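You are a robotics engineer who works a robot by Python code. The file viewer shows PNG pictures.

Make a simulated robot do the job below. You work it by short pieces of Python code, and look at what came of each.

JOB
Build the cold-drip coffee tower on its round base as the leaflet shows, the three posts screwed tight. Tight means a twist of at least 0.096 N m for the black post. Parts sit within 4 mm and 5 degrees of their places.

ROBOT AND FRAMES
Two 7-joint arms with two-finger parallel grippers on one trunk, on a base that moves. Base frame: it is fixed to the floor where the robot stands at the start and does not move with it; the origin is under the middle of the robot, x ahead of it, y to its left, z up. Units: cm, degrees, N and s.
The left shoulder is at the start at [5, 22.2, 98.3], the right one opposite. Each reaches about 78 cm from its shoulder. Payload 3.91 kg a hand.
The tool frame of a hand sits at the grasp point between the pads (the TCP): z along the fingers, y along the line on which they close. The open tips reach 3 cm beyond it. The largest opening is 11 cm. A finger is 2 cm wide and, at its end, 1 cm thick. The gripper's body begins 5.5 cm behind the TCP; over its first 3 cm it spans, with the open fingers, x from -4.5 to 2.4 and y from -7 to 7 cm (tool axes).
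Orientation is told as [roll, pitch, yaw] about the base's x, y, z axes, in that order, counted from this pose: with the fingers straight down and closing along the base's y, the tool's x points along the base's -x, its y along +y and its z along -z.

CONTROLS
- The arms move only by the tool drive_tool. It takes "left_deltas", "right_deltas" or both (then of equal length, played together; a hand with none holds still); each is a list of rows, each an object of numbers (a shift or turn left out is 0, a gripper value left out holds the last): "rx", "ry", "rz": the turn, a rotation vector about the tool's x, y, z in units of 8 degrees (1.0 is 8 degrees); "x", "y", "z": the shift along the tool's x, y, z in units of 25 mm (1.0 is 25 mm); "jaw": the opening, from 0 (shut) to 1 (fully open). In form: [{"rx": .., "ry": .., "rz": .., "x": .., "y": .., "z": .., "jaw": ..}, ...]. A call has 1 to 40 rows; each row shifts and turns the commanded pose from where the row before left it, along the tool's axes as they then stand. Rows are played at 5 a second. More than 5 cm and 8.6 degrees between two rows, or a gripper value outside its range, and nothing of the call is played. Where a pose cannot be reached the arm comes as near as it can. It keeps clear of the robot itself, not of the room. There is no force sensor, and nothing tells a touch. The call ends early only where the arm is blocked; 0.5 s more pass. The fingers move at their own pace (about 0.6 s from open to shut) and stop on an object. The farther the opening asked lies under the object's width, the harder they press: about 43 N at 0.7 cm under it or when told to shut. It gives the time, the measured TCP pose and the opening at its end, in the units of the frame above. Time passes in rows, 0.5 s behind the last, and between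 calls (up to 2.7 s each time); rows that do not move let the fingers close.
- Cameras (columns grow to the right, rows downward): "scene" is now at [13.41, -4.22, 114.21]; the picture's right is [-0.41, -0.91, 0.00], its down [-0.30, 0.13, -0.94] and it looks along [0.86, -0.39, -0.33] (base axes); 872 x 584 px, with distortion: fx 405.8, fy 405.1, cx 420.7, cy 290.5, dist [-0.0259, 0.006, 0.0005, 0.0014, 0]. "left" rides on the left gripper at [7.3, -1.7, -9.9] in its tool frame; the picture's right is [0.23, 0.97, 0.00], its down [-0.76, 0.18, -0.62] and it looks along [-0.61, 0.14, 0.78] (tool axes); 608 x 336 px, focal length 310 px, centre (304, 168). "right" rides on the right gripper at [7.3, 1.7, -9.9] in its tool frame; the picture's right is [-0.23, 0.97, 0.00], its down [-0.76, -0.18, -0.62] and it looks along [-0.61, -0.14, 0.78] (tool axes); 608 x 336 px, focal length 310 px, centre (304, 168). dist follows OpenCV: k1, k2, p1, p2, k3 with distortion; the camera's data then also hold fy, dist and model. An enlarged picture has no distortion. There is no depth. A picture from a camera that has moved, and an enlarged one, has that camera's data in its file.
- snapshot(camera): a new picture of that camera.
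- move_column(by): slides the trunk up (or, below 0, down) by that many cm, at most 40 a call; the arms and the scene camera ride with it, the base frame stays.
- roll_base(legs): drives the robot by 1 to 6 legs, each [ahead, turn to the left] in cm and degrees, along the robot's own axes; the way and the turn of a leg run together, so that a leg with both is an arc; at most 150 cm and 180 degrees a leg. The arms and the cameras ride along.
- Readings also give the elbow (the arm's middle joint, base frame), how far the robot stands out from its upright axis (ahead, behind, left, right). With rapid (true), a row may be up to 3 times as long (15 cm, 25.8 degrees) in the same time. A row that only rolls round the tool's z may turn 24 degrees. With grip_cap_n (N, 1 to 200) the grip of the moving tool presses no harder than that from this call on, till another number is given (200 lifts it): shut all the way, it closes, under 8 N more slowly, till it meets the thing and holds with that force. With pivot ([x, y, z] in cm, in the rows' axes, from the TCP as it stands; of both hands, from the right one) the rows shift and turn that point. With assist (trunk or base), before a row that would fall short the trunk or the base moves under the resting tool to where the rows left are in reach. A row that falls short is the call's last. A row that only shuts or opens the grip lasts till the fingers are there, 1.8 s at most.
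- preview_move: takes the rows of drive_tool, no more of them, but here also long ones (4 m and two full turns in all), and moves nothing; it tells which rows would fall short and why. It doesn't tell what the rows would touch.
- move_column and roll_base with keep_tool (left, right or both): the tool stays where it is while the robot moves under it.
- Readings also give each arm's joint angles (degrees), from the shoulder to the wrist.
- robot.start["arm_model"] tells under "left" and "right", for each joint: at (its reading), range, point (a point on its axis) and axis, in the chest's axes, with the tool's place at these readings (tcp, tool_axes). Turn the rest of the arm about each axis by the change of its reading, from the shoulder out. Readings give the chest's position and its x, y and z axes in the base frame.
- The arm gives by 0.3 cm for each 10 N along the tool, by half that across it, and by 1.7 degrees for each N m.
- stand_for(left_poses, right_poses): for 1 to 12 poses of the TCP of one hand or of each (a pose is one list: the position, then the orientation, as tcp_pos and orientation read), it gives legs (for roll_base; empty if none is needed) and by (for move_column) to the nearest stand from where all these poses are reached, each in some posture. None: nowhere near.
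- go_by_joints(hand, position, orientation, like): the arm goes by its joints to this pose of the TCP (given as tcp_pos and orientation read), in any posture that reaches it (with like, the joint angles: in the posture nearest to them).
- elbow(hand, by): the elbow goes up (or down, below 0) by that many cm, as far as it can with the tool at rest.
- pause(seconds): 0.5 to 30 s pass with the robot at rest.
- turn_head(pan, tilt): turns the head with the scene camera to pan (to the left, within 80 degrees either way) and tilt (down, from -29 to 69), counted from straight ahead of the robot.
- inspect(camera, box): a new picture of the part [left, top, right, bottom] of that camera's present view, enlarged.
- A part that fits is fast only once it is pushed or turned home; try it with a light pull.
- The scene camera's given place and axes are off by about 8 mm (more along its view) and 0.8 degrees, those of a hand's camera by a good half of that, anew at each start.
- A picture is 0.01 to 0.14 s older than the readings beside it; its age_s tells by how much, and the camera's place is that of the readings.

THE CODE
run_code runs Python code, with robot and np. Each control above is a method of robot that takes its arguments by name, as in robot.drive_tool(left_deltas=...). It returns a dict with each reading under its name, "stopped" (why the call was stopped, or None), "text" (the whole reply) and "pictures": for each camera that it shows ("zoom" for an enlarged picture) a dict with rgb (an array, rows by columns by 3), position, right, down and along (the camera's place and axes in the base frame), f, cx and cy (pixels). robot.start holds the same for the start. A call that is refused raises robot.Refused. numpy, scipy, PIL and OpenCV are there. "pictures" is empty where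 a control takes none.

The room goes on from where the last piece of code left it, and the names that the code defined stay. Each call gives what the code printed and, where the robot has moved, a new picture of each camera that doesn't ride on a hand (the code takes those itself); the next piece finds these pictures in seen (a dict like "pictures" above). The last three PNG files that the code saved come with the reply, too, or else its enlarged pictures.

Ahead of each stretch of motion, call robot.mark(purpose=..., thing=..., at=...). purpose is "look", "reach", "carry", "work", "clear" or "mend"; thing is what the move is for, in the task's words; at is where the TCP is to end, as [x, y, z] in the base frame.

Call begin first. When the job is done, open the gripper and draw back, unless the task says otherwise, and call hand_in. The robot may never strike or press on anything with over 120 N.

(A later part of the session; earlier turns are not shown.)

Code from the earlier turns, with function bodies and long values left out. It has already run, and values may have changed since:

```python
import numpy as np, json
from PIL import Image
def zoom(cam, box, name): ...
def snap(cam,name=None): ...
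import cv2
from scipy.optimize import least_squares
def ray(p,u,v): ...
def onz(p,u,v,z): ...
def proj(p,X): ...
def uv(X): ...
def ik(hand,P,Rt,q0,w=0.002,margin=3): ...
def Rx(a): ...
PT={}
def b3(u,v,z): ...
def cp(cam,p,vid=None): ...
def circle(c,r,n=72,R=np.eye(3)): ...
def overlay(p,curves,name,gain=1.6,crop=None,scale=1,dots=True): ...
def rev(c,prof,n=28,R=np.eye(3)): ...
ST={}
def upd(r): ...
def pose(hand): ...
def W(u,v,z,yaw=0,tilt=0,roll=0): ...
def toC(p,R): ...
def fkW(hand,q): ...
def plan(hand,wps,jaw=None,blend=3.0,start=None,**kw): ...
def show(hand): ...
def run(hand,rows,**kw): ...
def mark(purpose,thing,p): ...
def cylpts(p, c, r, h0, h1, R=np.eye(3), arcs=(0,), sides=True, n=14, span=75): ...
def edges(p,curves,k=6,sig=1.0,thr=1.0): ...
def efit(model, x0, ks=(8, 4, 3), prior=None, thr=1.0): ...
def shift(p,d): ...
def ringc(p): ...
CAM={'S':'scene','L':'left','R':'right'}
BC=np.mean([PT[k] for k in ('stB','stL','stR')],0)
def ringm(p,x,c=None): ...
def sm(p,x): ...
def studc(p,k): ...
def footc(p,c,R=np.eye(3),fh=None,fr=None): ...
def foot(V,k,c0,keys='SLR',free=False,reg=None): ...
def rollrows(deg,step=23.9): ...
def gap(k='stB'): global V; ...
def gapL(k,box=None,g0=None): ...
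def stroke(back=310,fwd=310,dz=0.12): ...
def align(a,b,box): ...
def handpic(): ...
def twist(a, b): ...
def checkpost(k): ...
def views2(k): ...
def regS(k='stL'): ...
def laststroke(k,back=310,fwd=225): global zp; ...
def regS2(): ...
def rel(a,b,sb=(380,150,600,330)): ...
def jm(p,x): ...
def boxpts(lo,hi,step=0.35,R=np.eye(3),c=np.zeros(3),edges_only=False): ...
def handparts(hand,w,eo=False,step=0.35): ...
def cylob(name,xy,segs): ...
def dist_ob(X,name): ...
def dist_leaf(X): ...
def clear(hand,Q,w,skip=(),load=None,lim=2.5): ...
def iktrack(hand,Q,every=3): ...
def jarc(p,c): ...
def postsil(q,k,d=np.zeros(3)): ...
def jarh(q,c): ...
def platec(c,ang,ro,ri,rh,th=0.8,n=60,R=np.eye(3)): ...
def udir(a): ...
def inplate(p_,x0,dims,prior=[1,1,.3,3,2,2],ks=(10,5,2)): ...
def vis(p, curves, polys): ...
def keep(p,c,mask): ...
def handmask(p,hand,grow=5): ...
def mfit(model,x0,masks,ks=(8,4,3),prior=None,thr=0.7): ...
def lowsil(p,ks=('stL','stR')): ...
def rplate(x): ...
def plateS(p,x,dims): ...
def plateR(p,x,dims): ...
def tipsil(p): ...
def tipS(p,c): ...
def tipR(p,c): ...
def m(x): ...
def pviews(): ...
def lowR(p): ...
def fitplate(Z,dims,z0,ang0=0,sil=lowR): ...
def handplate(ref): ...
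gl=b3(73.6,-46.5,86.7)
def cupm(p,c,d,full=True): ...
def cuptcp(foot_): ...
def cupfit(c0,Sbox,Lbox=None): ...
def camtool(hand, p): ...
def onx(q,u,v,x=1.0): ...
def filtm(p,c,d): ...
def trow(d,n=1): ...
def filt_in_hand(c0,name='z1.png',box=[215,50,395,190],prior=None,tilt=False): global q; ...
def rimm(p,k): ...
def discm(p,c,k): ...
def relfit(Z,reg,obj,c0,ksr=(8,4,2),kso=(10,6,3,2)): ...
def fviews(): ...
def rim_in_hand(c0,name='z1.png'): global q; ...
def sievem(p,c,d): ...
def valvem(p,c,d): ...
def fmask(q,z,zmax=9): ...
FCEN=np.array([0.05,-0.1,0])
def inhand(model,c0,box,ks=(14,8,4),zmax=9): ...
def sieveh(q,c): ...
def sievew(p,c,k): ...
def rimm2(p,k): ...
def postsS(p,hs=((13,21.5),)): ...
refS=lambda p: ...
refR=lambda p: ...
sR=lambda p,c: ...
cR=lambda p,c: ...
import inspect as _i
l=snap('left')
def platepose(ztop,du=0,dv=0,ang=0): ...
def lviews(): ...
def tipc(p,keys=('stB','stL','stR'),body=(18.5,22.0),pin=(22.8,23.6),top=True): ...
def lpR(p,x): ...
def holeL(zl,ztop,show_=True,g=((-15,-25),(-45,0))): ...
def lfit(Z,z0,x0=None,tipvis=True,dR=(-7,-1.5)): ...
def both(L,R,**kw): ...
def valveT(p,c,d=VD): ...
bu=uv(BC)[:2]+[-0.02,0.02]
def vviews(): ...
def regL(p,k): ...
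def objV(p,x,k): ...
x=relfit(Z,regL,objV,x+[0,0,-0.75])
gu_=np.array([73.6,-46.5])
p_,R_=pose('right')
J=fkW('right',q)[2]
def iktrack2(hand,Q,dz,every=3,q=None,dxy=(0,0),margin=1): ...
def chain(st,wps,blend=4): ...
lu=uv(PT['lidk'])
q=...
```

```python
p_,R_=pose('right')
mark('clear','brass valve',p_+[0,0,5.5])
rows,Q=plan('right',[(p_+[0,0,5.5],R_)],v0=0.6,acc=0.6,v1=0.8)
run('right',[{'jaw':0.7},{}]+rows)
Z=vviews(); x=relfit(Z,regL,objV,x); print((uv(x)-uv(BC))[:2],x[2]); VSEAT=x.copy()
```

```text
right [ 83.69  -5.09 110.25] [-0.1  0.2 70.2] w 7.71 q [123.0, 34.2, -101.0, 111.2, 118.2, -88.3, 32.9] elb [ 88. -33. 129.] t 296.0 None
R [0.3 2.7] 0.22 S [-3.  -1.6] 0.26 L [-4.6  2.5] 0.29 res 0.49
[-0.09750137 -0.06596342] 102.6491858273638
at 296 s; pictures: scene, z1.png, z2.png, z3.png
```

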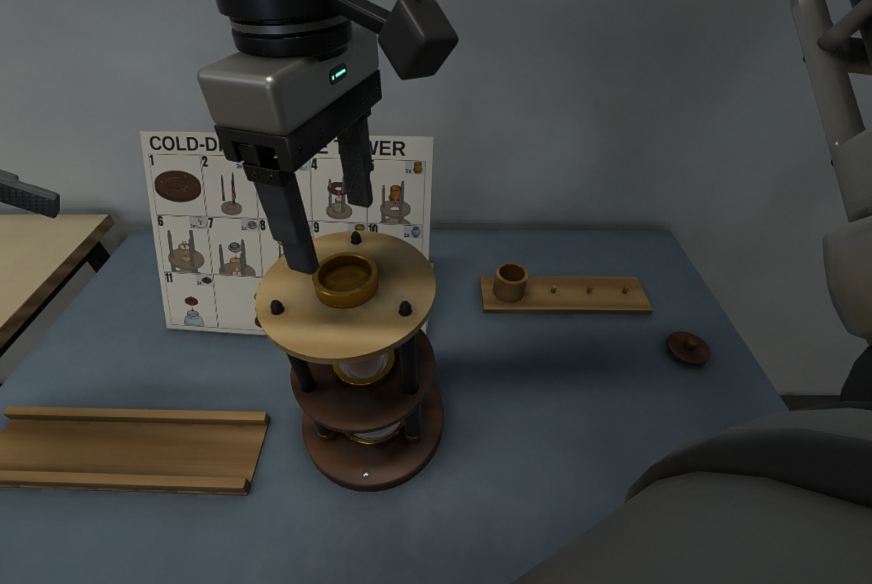

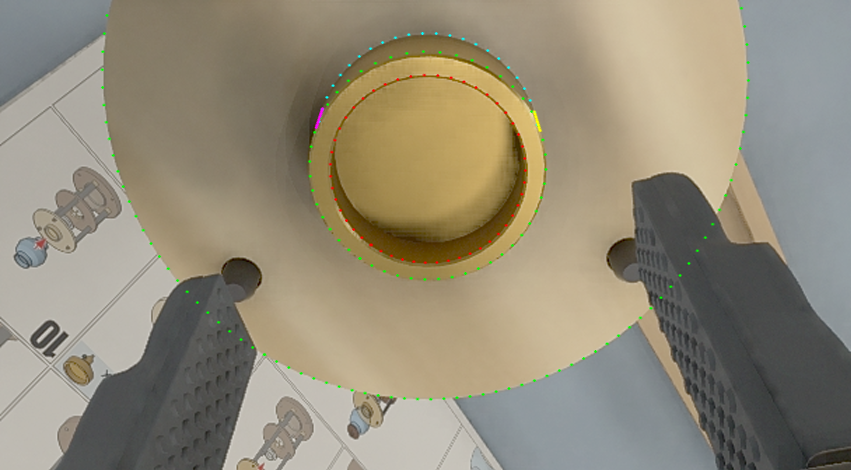

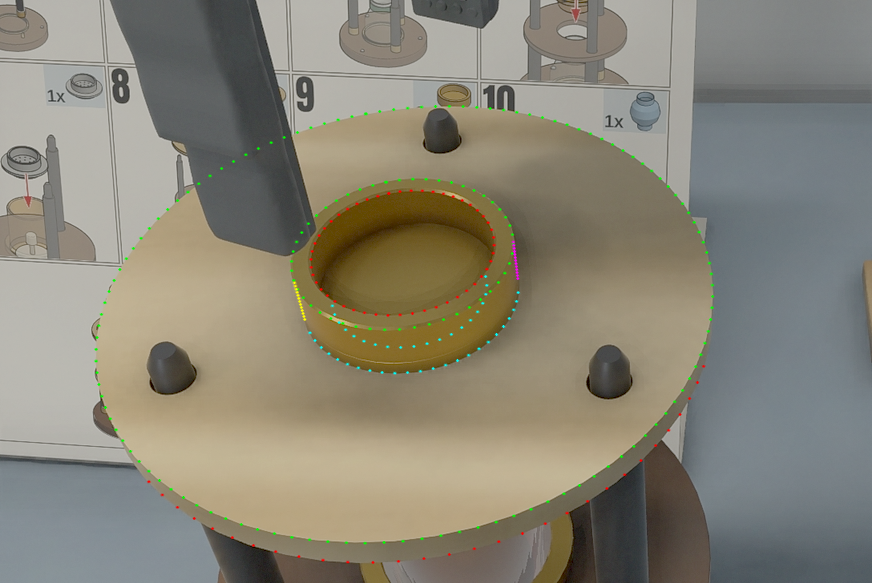

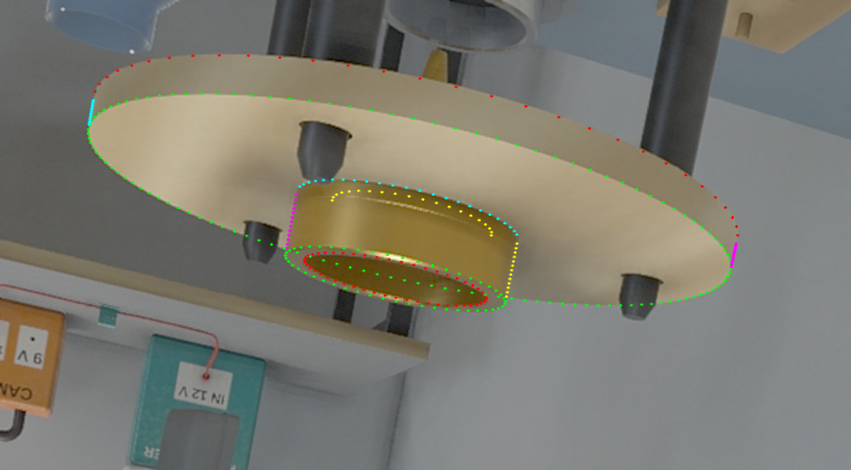

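```python
mark('reach','blue globe',b3(*gu_,88.2))
r_=upd(robot.roll_base(legs=[[-10,-8]],keep_tool='both')); print(r_['stopped']); show('left'); show('right')
print(ST['robot x, y, heading'],uv(np.array(ST['chest position'])))
s=snap('scene'); ps=cp('scene',s); print(uv(ps['position']),proj(ps,np.array([b3(*gu_,86.7),b3(*gu_,76),np.r_[BC[:2],101],np.r_[BC[:2],113],PT['lidk']])))
```

```text
None
left [ 80.05  19.52 110.44] [ -0.3 -57.9 -83. ] w 8.25 q [91.9, 41.0, -82.4, 55.0, -35.7, 94.9, 96.7] elb [ 50.  30. 117.] t 299.0 None
right [ 83.74  -5.11 110.2 ] [-0.2  0.3 70. ] w 7.71 q [114.6, 15.6, -100.6, 78.0, 113.8, -91.9, 11.5] elb [ 78. -33. 127.] t 299.0 None
[30.32, -29.25, 3.2] [ 37.90262274 -18.1140081  115.68      ]
[ 49.3265266  -18.45833453 126.57009634] [[637.96253219 359.72571238]
 [608.95459087 405.00782497]
 [255.94813109 240.37577191]
 [212.21520541 124.56191702]
 [583.91869323 279.06091998]]
at 299 s; pictures: scene
```

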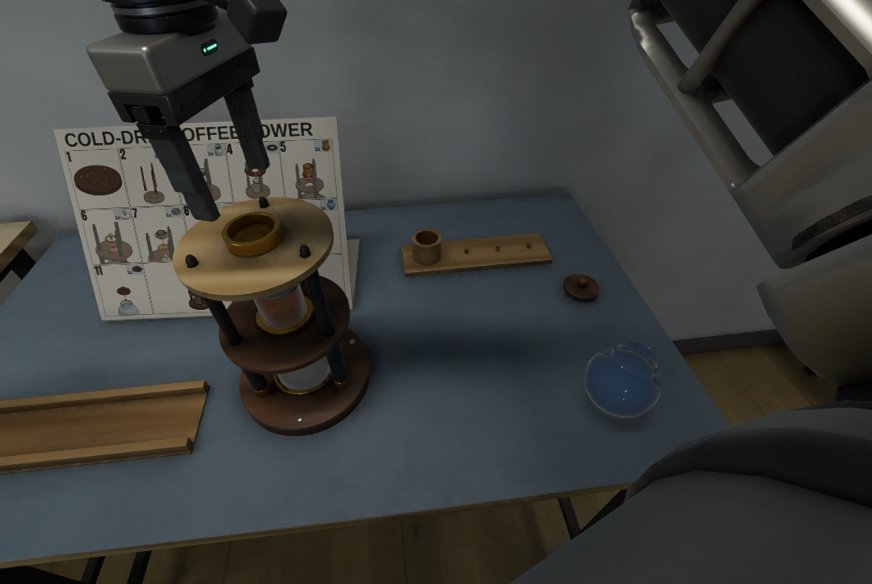

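```python
zg=zoom('scene',[570,330,680,430],'z1.png'); zd=zoom('scene',[545,260,620,315],'z2.png'); zl=zoom('left',[220,0,300,45],'z3.png')
ps=cp('scene',zg); pL=cp('left',zl)
GPROF=[(0,2.6),(-1.7,2.6),(-5.4,4.55),(-9.1,2.15),(-10.7,2.15)]
g0=b3(*gu_,86.7)
overlay(ps,rev(g0,GPROF,50),'z1.png',gain=1.8,scale=1.4); overlay(pL,rev(g0,GPROF[:3],50),'z3.png',gain=2.2,scale=1.5)
pd=cp('scene',zd); overlay(pd,rev(PT['lidk'],[(0,0.85),(-1.6,3.2)],40),'z2.png',gain=2)
```

```text
at 299 s; pictures: z1.png, z3.png, z2.png
```

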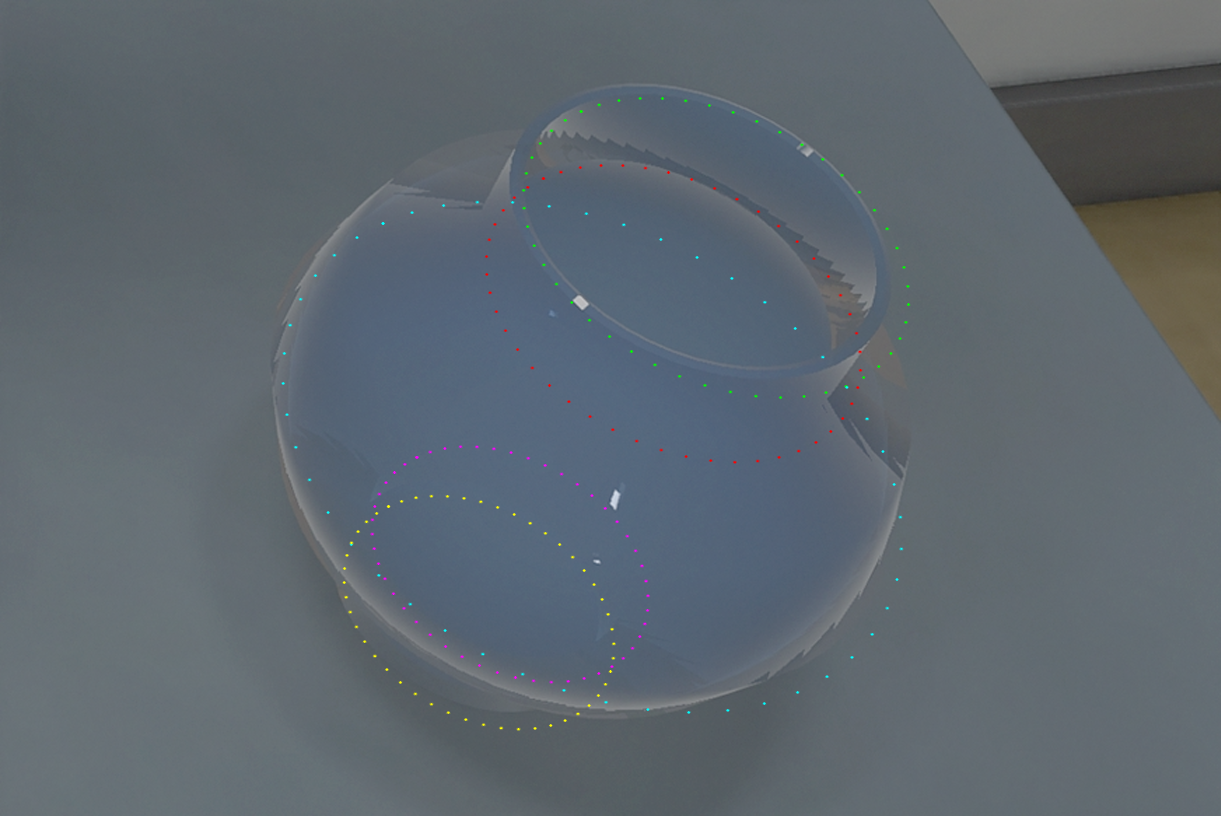

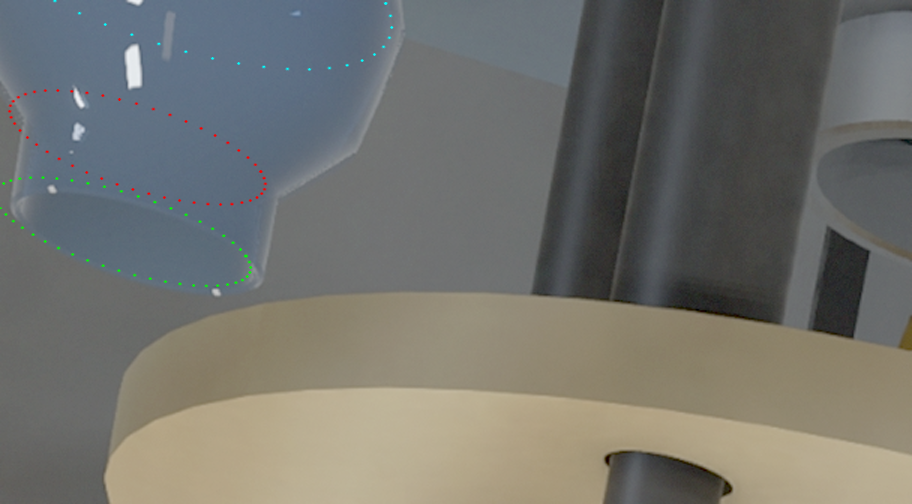

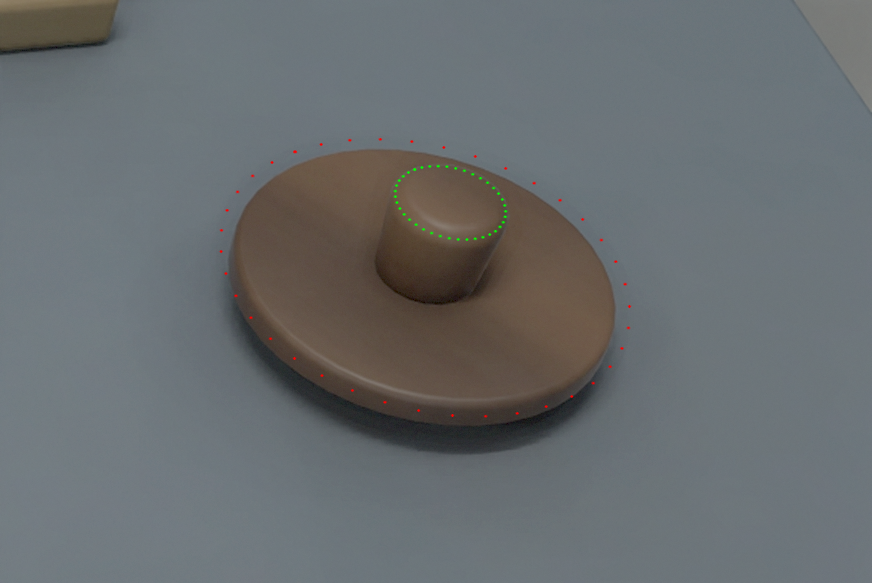

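```python
def ptfit(obs,x0):
    def f(x):
        r=[]
        for p,pts in obs:
            q=proj(p,circle(x[:3],x[3],1500))
            for a_ in pts: r.append(np.linalg.norm(q-a_,axis=1).min())
        return np.array(r)
    s=least_squares(f,x0,diff_step=1e-4); return s.x,s.fun
xg,rs=ptfit([(ps,np.array([(510,180),(635,84),(890,283),(790,377),(580,305),(810,148),(540,113),(860,350)])/1.4),(pL,np.array([(11,205),(262,282),(220,294),(55,188)])/1.5)],np.r_[b3(73.9,-46.3,86.7),2.55])
print(uv(xg[:3]),xg[3],rs.round(1))
xg2,e=efit(lambda x:[(ps,[circle(x[:3],x[3],90)]),(pL,[circle(x[:3],x[3],60)])],xg,ks=(3,2)); print(uv(xg2[:3]),xg2[3],e)
GC=xg2[:3].copy(); GR=xg2[3]
GPROF=[(0,GR),(-1.65,GR),(-2.9,3.95),(-5.3,4.55),(-7.7,3.8),(-9.1,2.15),(76-GC[2],2.15)]
overlay(ps,rev(GC,GPROF,50),'z1.png',gain=1.8,scale=1.4); overlay(pL,rev(GC,GPROF[:4],50),'z3.png',gain=2.2,scale=1.5)
def lidm(p,c,d):
    rk,hk,rd,td=d
    return cylpts(p,c,rk,-hk+.1,-.3,arcs=(-hk,),n=16)+cylpts(p,c,rd,-hk-td+.1,-hk-.1,arcs=(-hk-td+.05,(-hk-.04,rd-.04,'far')),n=30)+cylpts(p,c,rk,0,0,arcs=((-.08,rk-.08,'far'),),sides=False,n=12)
lz=PT['lidk'][2]
xl,e=efit(lambda x:[(pd,lidm(pd,np.r_[x[:2],lz],x[2:]))],np.r_[PT['lidk'][:2],0.9,1.6,3.0,0.55],ks=(10,6,3,2)); print(uv(np.r_[xl[:2],lz]),xl[2:],e)
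overlay(pd,lidm(pd,np.r_[xl[:2],lz],xl[2:]),'z2.png',gain=2)
```

```text
[ 73.85224458 -46.35162864  86.81015753] 2.5758851380602814 [0.2 1.  0.5 0.8 0.3 1.4 0.3 1.3 1.8 2.  1.3 1.9]
[ 73.81268044 -46.31385242  86.85677295] 2.5812855776881665 0.23257049241118874
[ 95.5655775  -51.35333284  78.66083295] [0.80313723 1.916613   3.00131394 0.57289882] 0.24777331526981056
at 299 s; pictures: z1.png, z3.png, z2.png
```

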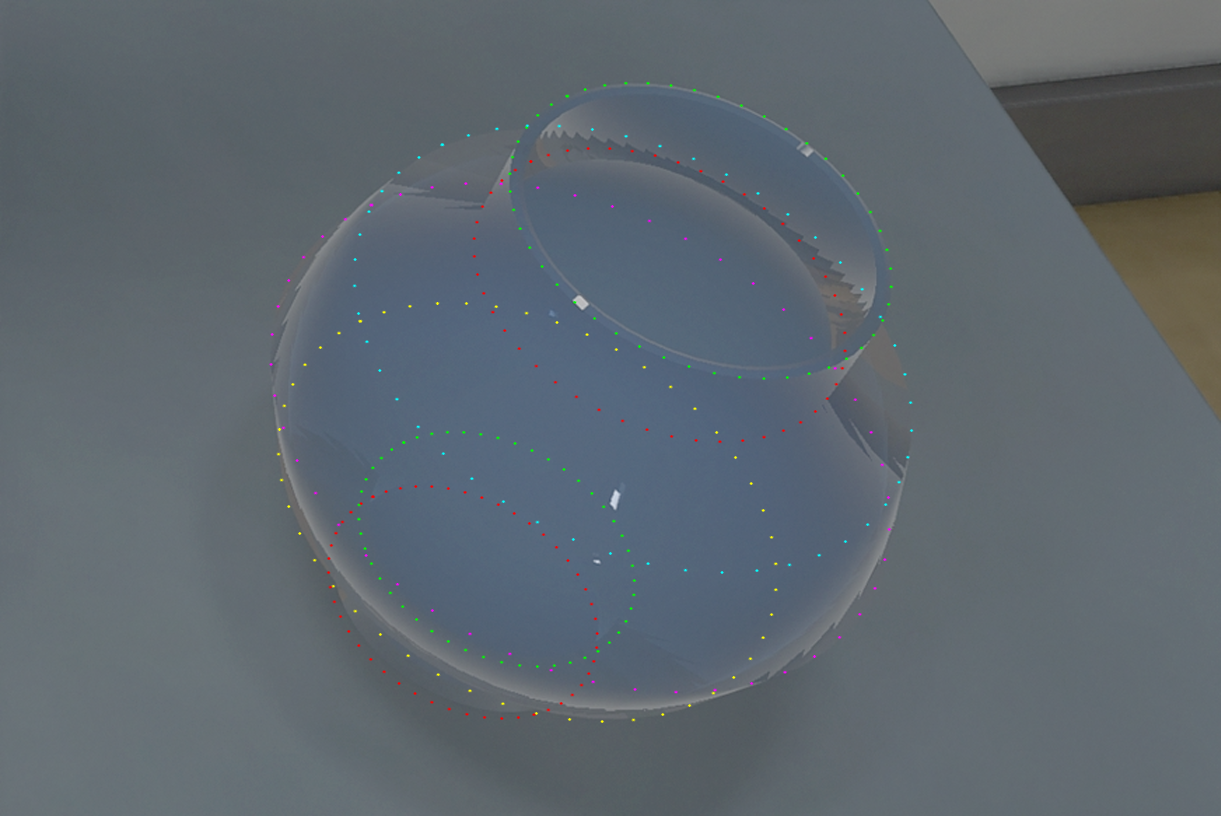

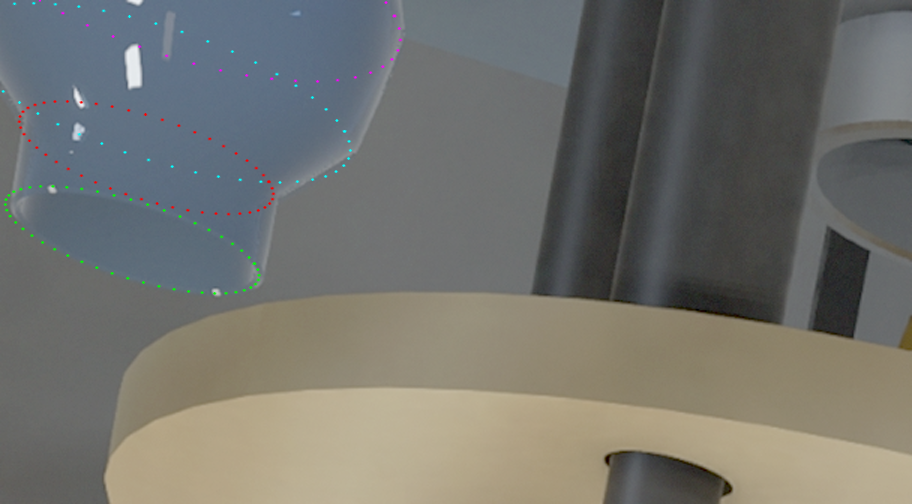

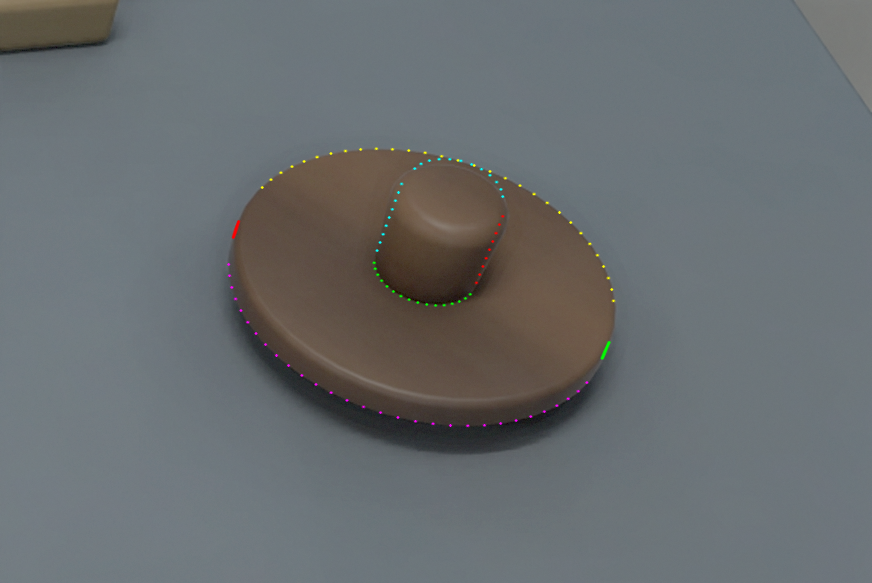

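```python
gu_=uv(GC)[:2]; GY=70
cylob('globe',GC,[(76,86.86,2.58),(78,84.5,4.55)])
rows,Q=plan('right',[W(80,-30,108,GY),W(gu_[0]+0.3,gu_[1]+0.3,96,GY),W(gu_[0],gu_[1],91.2,GY)],blend=[10,3],v1=0.4)
clear('right',Q,7.7); q=iktrack2('right',Q,0,3)
r2,Q2=plan('right',[W(gu_[0],gu_[1],88.5,GY)],start=Q[-1])
r3,Q3=plan('right',[W(gu_[0]+1,gu_[1],100,GY),W(83,-25,117,GY),W(*bu,118,GY),W(*bu,114,GY)],start=Q2[-1],blend=[6,8,2])
print(len(rows+r2+r3),robot.preview_move(right_deltas=(rows+r2+r3)[:40])['text'][:500])
```

```text
clear: [(1.85, 'finger', 'globe', 18)]
0 [ 84.  -5. 110.] [ 115.   16. -101.   78.  114.  -92.   11.] 0.0 [ 78. -33. 128.]
3 [ 83. -11. 110.] [ 116.   27. -101.   91.  113.  -91.   14.] 0.0 [ 78. -39. 128.]
6 [ 81. -21. 109.] [ 119.   46. -102.  110.  112.  -92.   13.] 0.0 [ 76. -49. 126.]
9 [ 79. -30. 106.] [ 121.   67. -104.  123.  108.  -95.    7.] 0.0 [ 71. -58. 122.]
12 [ 77. -39. 102.] [ 119.   89. -108.  134.   98.  -98.   -4.] 0.0 [ 64. -64. 116.]
15 [ 74. -46.  96.] [ 114.  109. -112.  137.   85.  -96.  -20.] 0.0 [ 54. -66. 112.]
18 [ 74. -46.  91.] [ 110.  111. -119.  136.   78.  -88.  -22.] 0.0 [ 53. -66. 112.]
worst 0.01
42 every row is in reach
at 299 s; pictures: scene
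```

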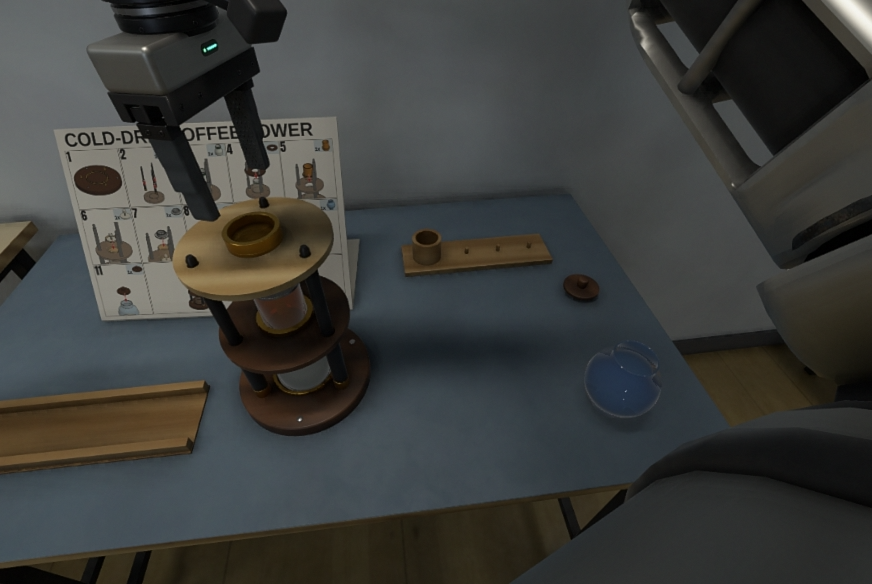

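```python
l2=snap('left','l.png'); Image.fromarray(np.vstack([cv2.resize(l['rgb'],None,fx=1.5,fy=1.5),cv2.resize(l2['rgb'],None,fx=1.5,fy=1.5)])).save('z1.png')
pl2=cp('left',l2)
for c_,r0 in ((299,61),(200,41),(266,80)):
    o,d=ray(pl2,c_,r0); print([uv(onz(pl2,c_,r0,z_)).round(0) for z_ in (90,76)])
```

```text
[array([ 92., -53.,  90.]), array([ 103., -112.,   76.])]
[array([ 66., -60.,  90.]), array([  58., -124.,   76.])]
[array([ 89., -97.,  90.]), array([  97., -188.,   76.])]
at 299 s; pictures: l.png, z1.png
```

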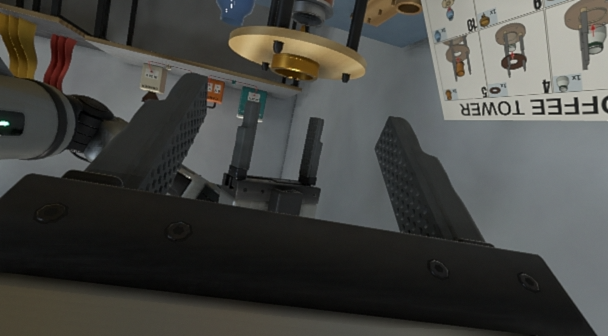

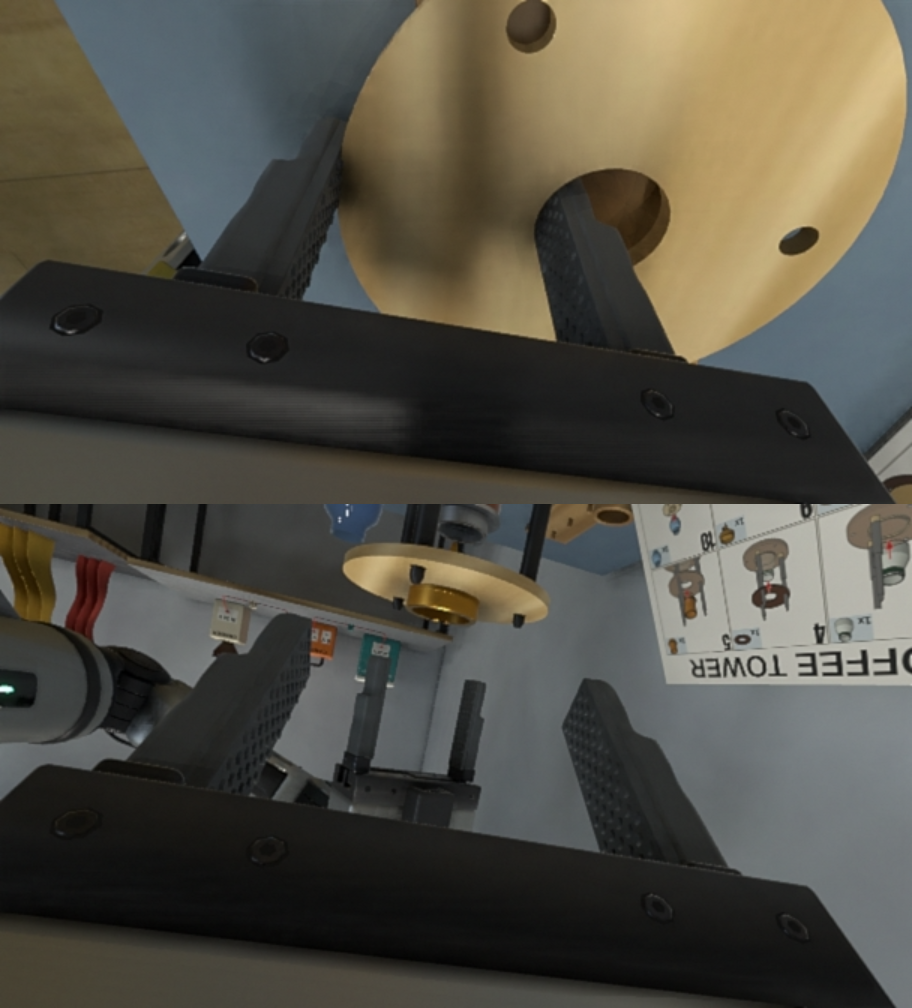

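```python
run('right',rows)
z=zoom('right',[175,0,425,200],'z1.png'); q=camtool('right',z)
p_,R_=pose('right'); c0=R_.T@(GC-p_)
def globeT(p,c): return [circle(c,GR,70)]
y,e=efit(lambda y:[(q,globeT(q,y))],c0,ks=(8,4,2)); print(c0,y,y-FCEN,e)
overlay(q,globeT(q,y)+[circle(y+[0,0,-h],r_,50) for h,r_ in GPROF[1:4]],'z1.png',scale=2)
zg=zoom('scene',[540,270,720,440],'z2.png')
```

```text
right [ 73.73 -46.16  91.12] [-0.2  0.  69.9] w 7.71 q [109.5, 110.7, -119.1, 136.2, 77.4, -87.5, -21.5] elb [ 53. -66. 112.] t 303.0 None
[ 0.11355675 -0.11007327  4.26363725] [ 0.03545049 -0.38850993  4.44252905] [-0.01454951 -0.28850993  4.44252905] 0.135362689077346
at 303 s; pictures: scene, z1.png, z2.png
```

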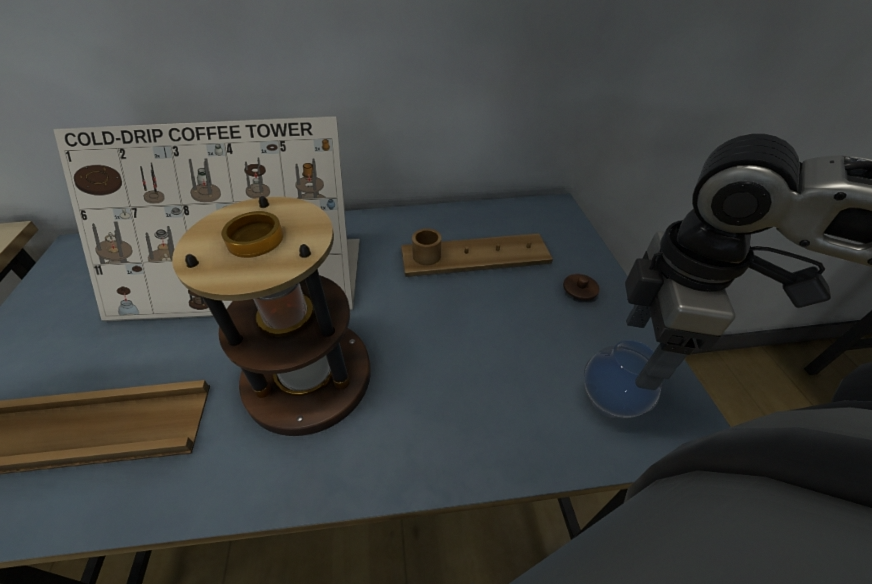

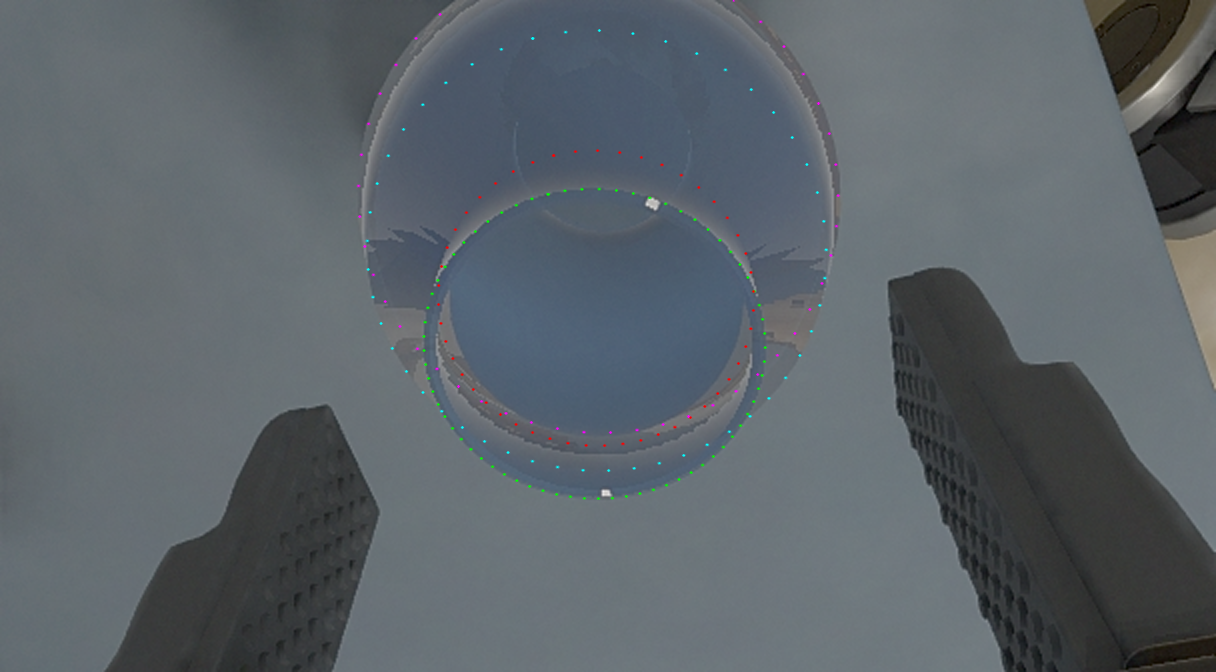

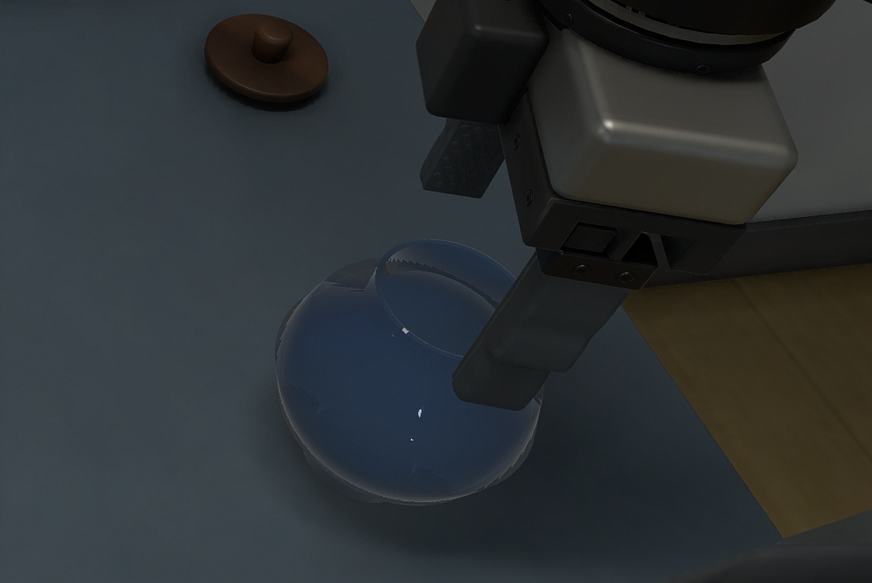

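```python
run('right',trow((0.02,-0.23,2.68),4))
z=zoom('right',[175,0,425,200],'z1.png'); q=camtool('right',z)
y,e=efit(lambda y:[(q,globeT(q,y))],np.array([0.05,-0.1,1.72]),ks=(8,4,2)); print(y,y-FCEN,e)
overlay(q,globeT(q,y)+[circle(y+[0,0,-h],r_,50) for h,r_ in GPROF[1:4]],'z1.png',scale=2)
zl=zoom('left',[220,0,300,45],'z3.png')
```

```text
right [ 73.98 -46.26  88.39] [-0.2  0.  69.9] w 7.71 q [106.8, 109.2, -123.2, 134.0, 73.8, -81.5, -21.3] elb [ 54. -67. 112.] t 304.2 None
[-0.05754263 -0.11713141  1.84493915] [-0.10754263 -0.01713141  1.84493915] 0.2405158408947788
at 304 s; pictures: scene, z1.png, z3.png
```

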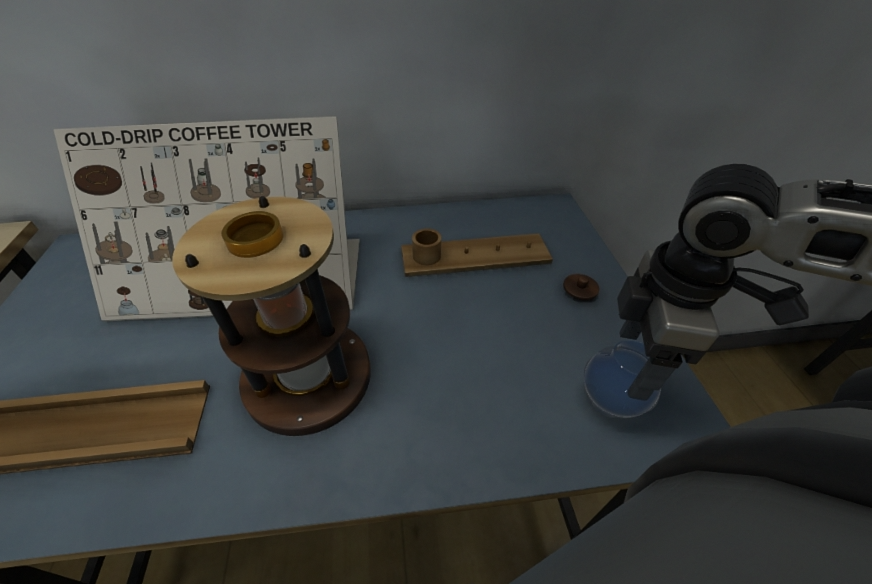

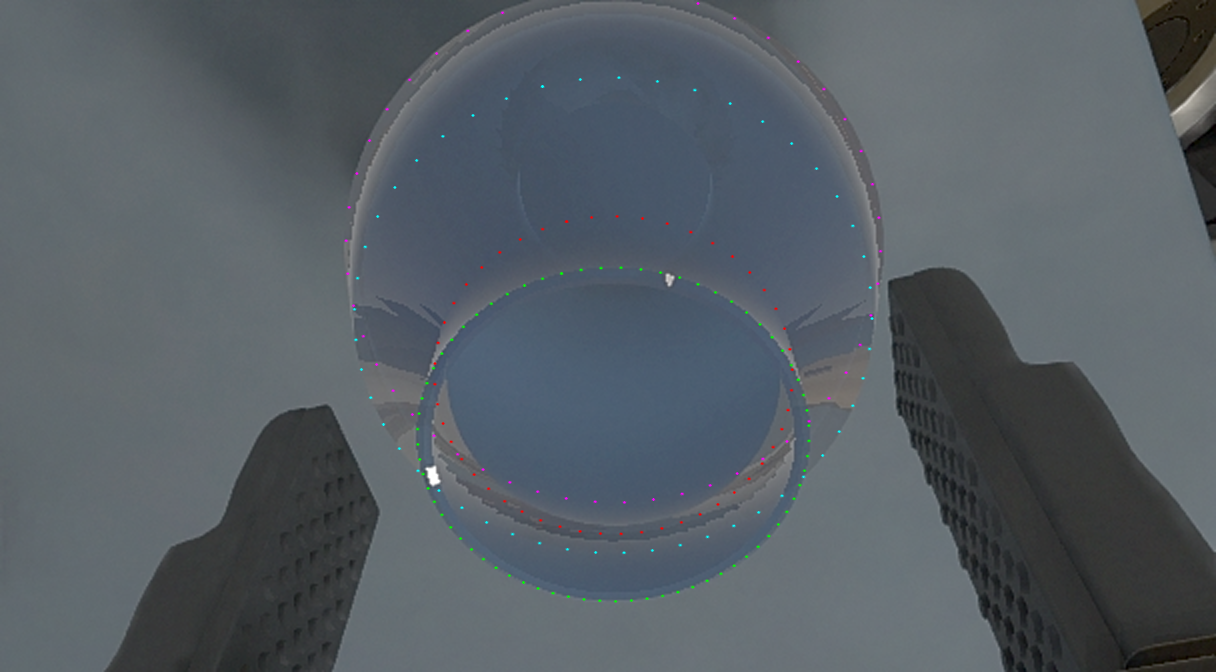

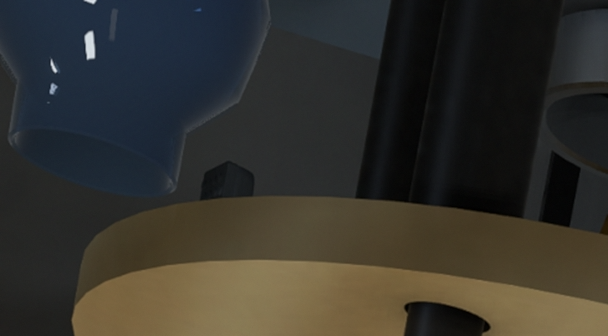

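```python
run('right',[{'jaw':0.0},{},{},{},{}],grip_cap_n=22)
z=zoom('right',[175,0,425,200],'z1.png'); q=camtool('right',z)
y,e=efit(lambda y:[(q,globeT(q,y))],y,ks=(6,4,2)); print(y,y-FCEN,e)
overlay(q,globeT(q,y)+[circle(y+[0,0,-h],r_,50) for h,r_ in GPROF[1:4]],'z1.png',scale=2)
p_,R_=pose('right'); GFOOT=p_[2]-76.0; print('TCP above foot',GFOOT)
ldg=np.vstack([circle([0,0,GFOOT-(GC[2]-76)-h],r_,30) for h,r_ in GPROF])
vs=uv(VSEAT)[:2]+[0.02,0.02]
zh=102.65+1.0+GFOOT
rows,Q=plan('right',[(p_+[0,0,8]+0.3*udir(0),R_),W(80,-33,117,GY),W(vs[0],vs[1]-0.5,119.2,GY),W(vs[0],vs[1],zh,GY)],blend=[5,10,2.4],vmax=3.0,v0=0.4,v1=0.3,acc=0.4)
clear('right',Q[:-3],5.2,skip=('globe',),load=ldg,lim=4); q_=iktrack2('right',Q,0,4)
print(len(rows),robot.preview_move(right_deltas=rows)['text'][:500]); print(np.array([uv(q[0]) for q in Q]).round(1)[-12:])
```

```text
right [ 73.99 -46.28  88.36] [-0.1  0.  69.9] w 5.13 q [106.8, 109.1, -123.3, 134.0, 73.8, -81.5, -21.3] elb [ 54. -67. 112.] t 306.6 None
[-0.06711355 -0.10758718  1.81304595] [-0.11711355 -0.00758718  1.81304595] 0.2576372025803084
TCP above foot 12.36
clear: [(-0.0, 'load', 'table', 0), (3.52, 'load', 'valve', 24)]
0 [ 74. -46.  88.] [ 107.  109. -124.  134.   74.  -81.  -21.] 0.0 [ 54. -66. 112.]
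4 [ 74. -46.  93.] [ 110.  110. -115.  136.   81.  -91.  -22.] 0.0 [ 54. -66. 112.]
8 [ 76. -42. 102.] [ 119.   98. -103.  134.   98. -104.  -11.] 0.0 [ 60. -65. 114.]
12 [ 79. -36. 112.] [ 126.   76.  -97.  122.  113. -109.    0.] 0.0 [ 68. -61. 121.]
16 [ 81. -26. 117.] [ 126.   53.  -95.  106.  119. -107.    8.] 0.0 [ 73. -52. 127.]
20 [ 82. -14. 118.] [ 123.   31.  -95.   88.  119. -103.   11.] 0.0 [ 76. -42. 130.]
24 [ 84.  -6. 119.] [ 121.   14.  -95.   70.  117. -102.    8.] 0.0 [ 76. -33. 130.]
27 [ 84.  -5. 116.] [119.  14. -96.  72. 116. -99.   9.] 0.0 [ 77. -33. 129.]
worst 0.0
27 every row is in reach
[[ 80.9 -26.1 117.4]
 [ 81.3 -23.2 117.8]
 [ 81.7 -20.3 118. ]
 [ 82.  -17.4 118.3]
 [ 82.4 -14.5 118.5]
 [ 82.8 -11.7 118.7]
 [ 83.1  -9.3 118.9]
 [ 83.4  -7.3 119.1]
 [ 83.5  -5.9 118.5]
 [ 83.6  -5.5 117.4]
 [ 83.6  -5.4 116.5]
 [ 83.6  -5.3 116. ]]
at 307 s; pictures: scene, z1.png
```

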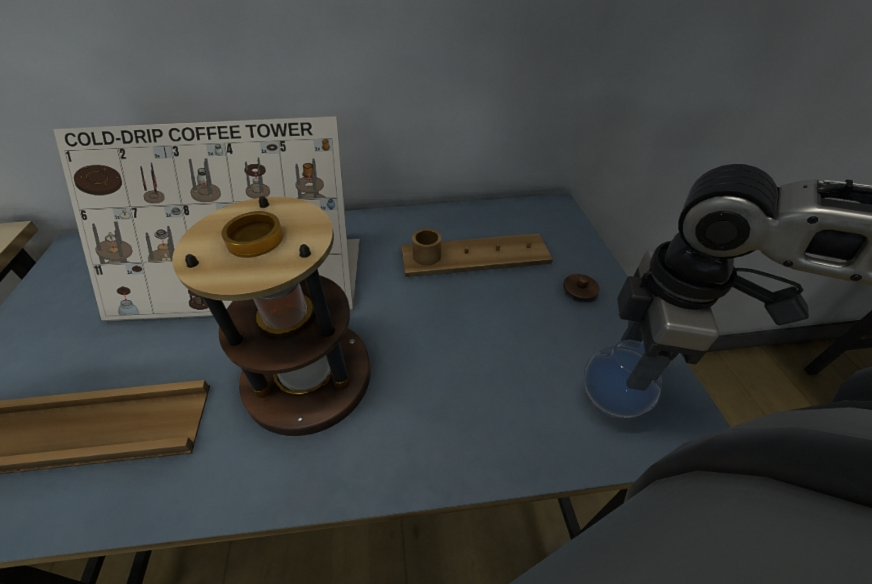

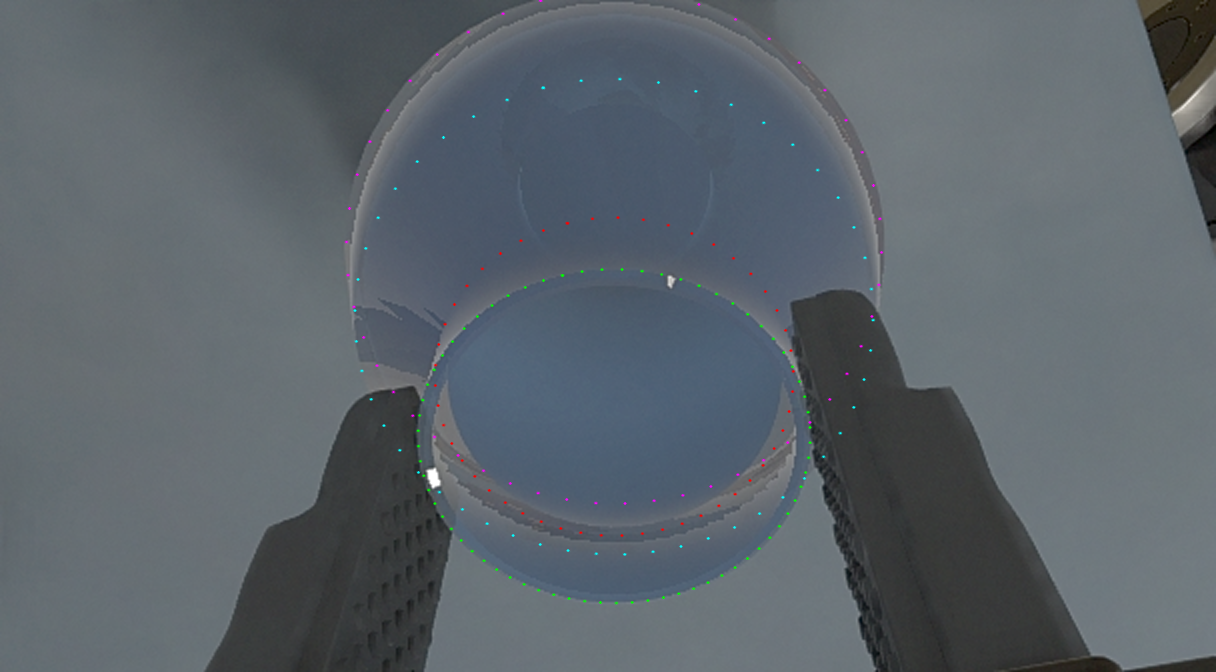

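```python
mark('carry','blue globe',np.r_[VSEAT[:2],101.45+GFOOT])
run('right',rows)
def gviews(): return {'R':zoom('right',[175,0,425,200],'z1.png'),'S':zoom('scene',[160,120,345,305],'z2.png'),'L':zoom('left',[220,20,370,160],'z3.png')}
Z=gviews()
q=camtool('right',Z['R']); y2,e=efit(lambda y:[(q,globeT(q,y))],y,ks=(6,4,2)); print(y2-y,e)
p_,R_=pose('right'); gt=p_+R_@(y2-FCEN); print(uv(gt)-uv(VSEAT))
for k,f in (('S','z2.png'),('L','z3.png')):
    p=cp(CAM[k],Z[k]); overlay(p,rev(gt,GPROF,40)+[circle(VSEAT,2.77,50)],f,gain=2,scale=1.5 if k=='S' else 2)
```

```text
right [ 83.55  -5.44 116.07] [-0.1  0.  69.9] w 5.13 q [119.4, 14.3, -97.4, 72.4, 117.0, -98.7, 9.3] elb [ 76. -33. 130.] t 312.5 None
[ 0.0213555   0.00879091 -0.05334218] 0.12473232529520477
[ 0.04329532 -0.04681931 11.66111098]
at 312 s; pictures: scene, z1.png, z2.png, z3.png
```

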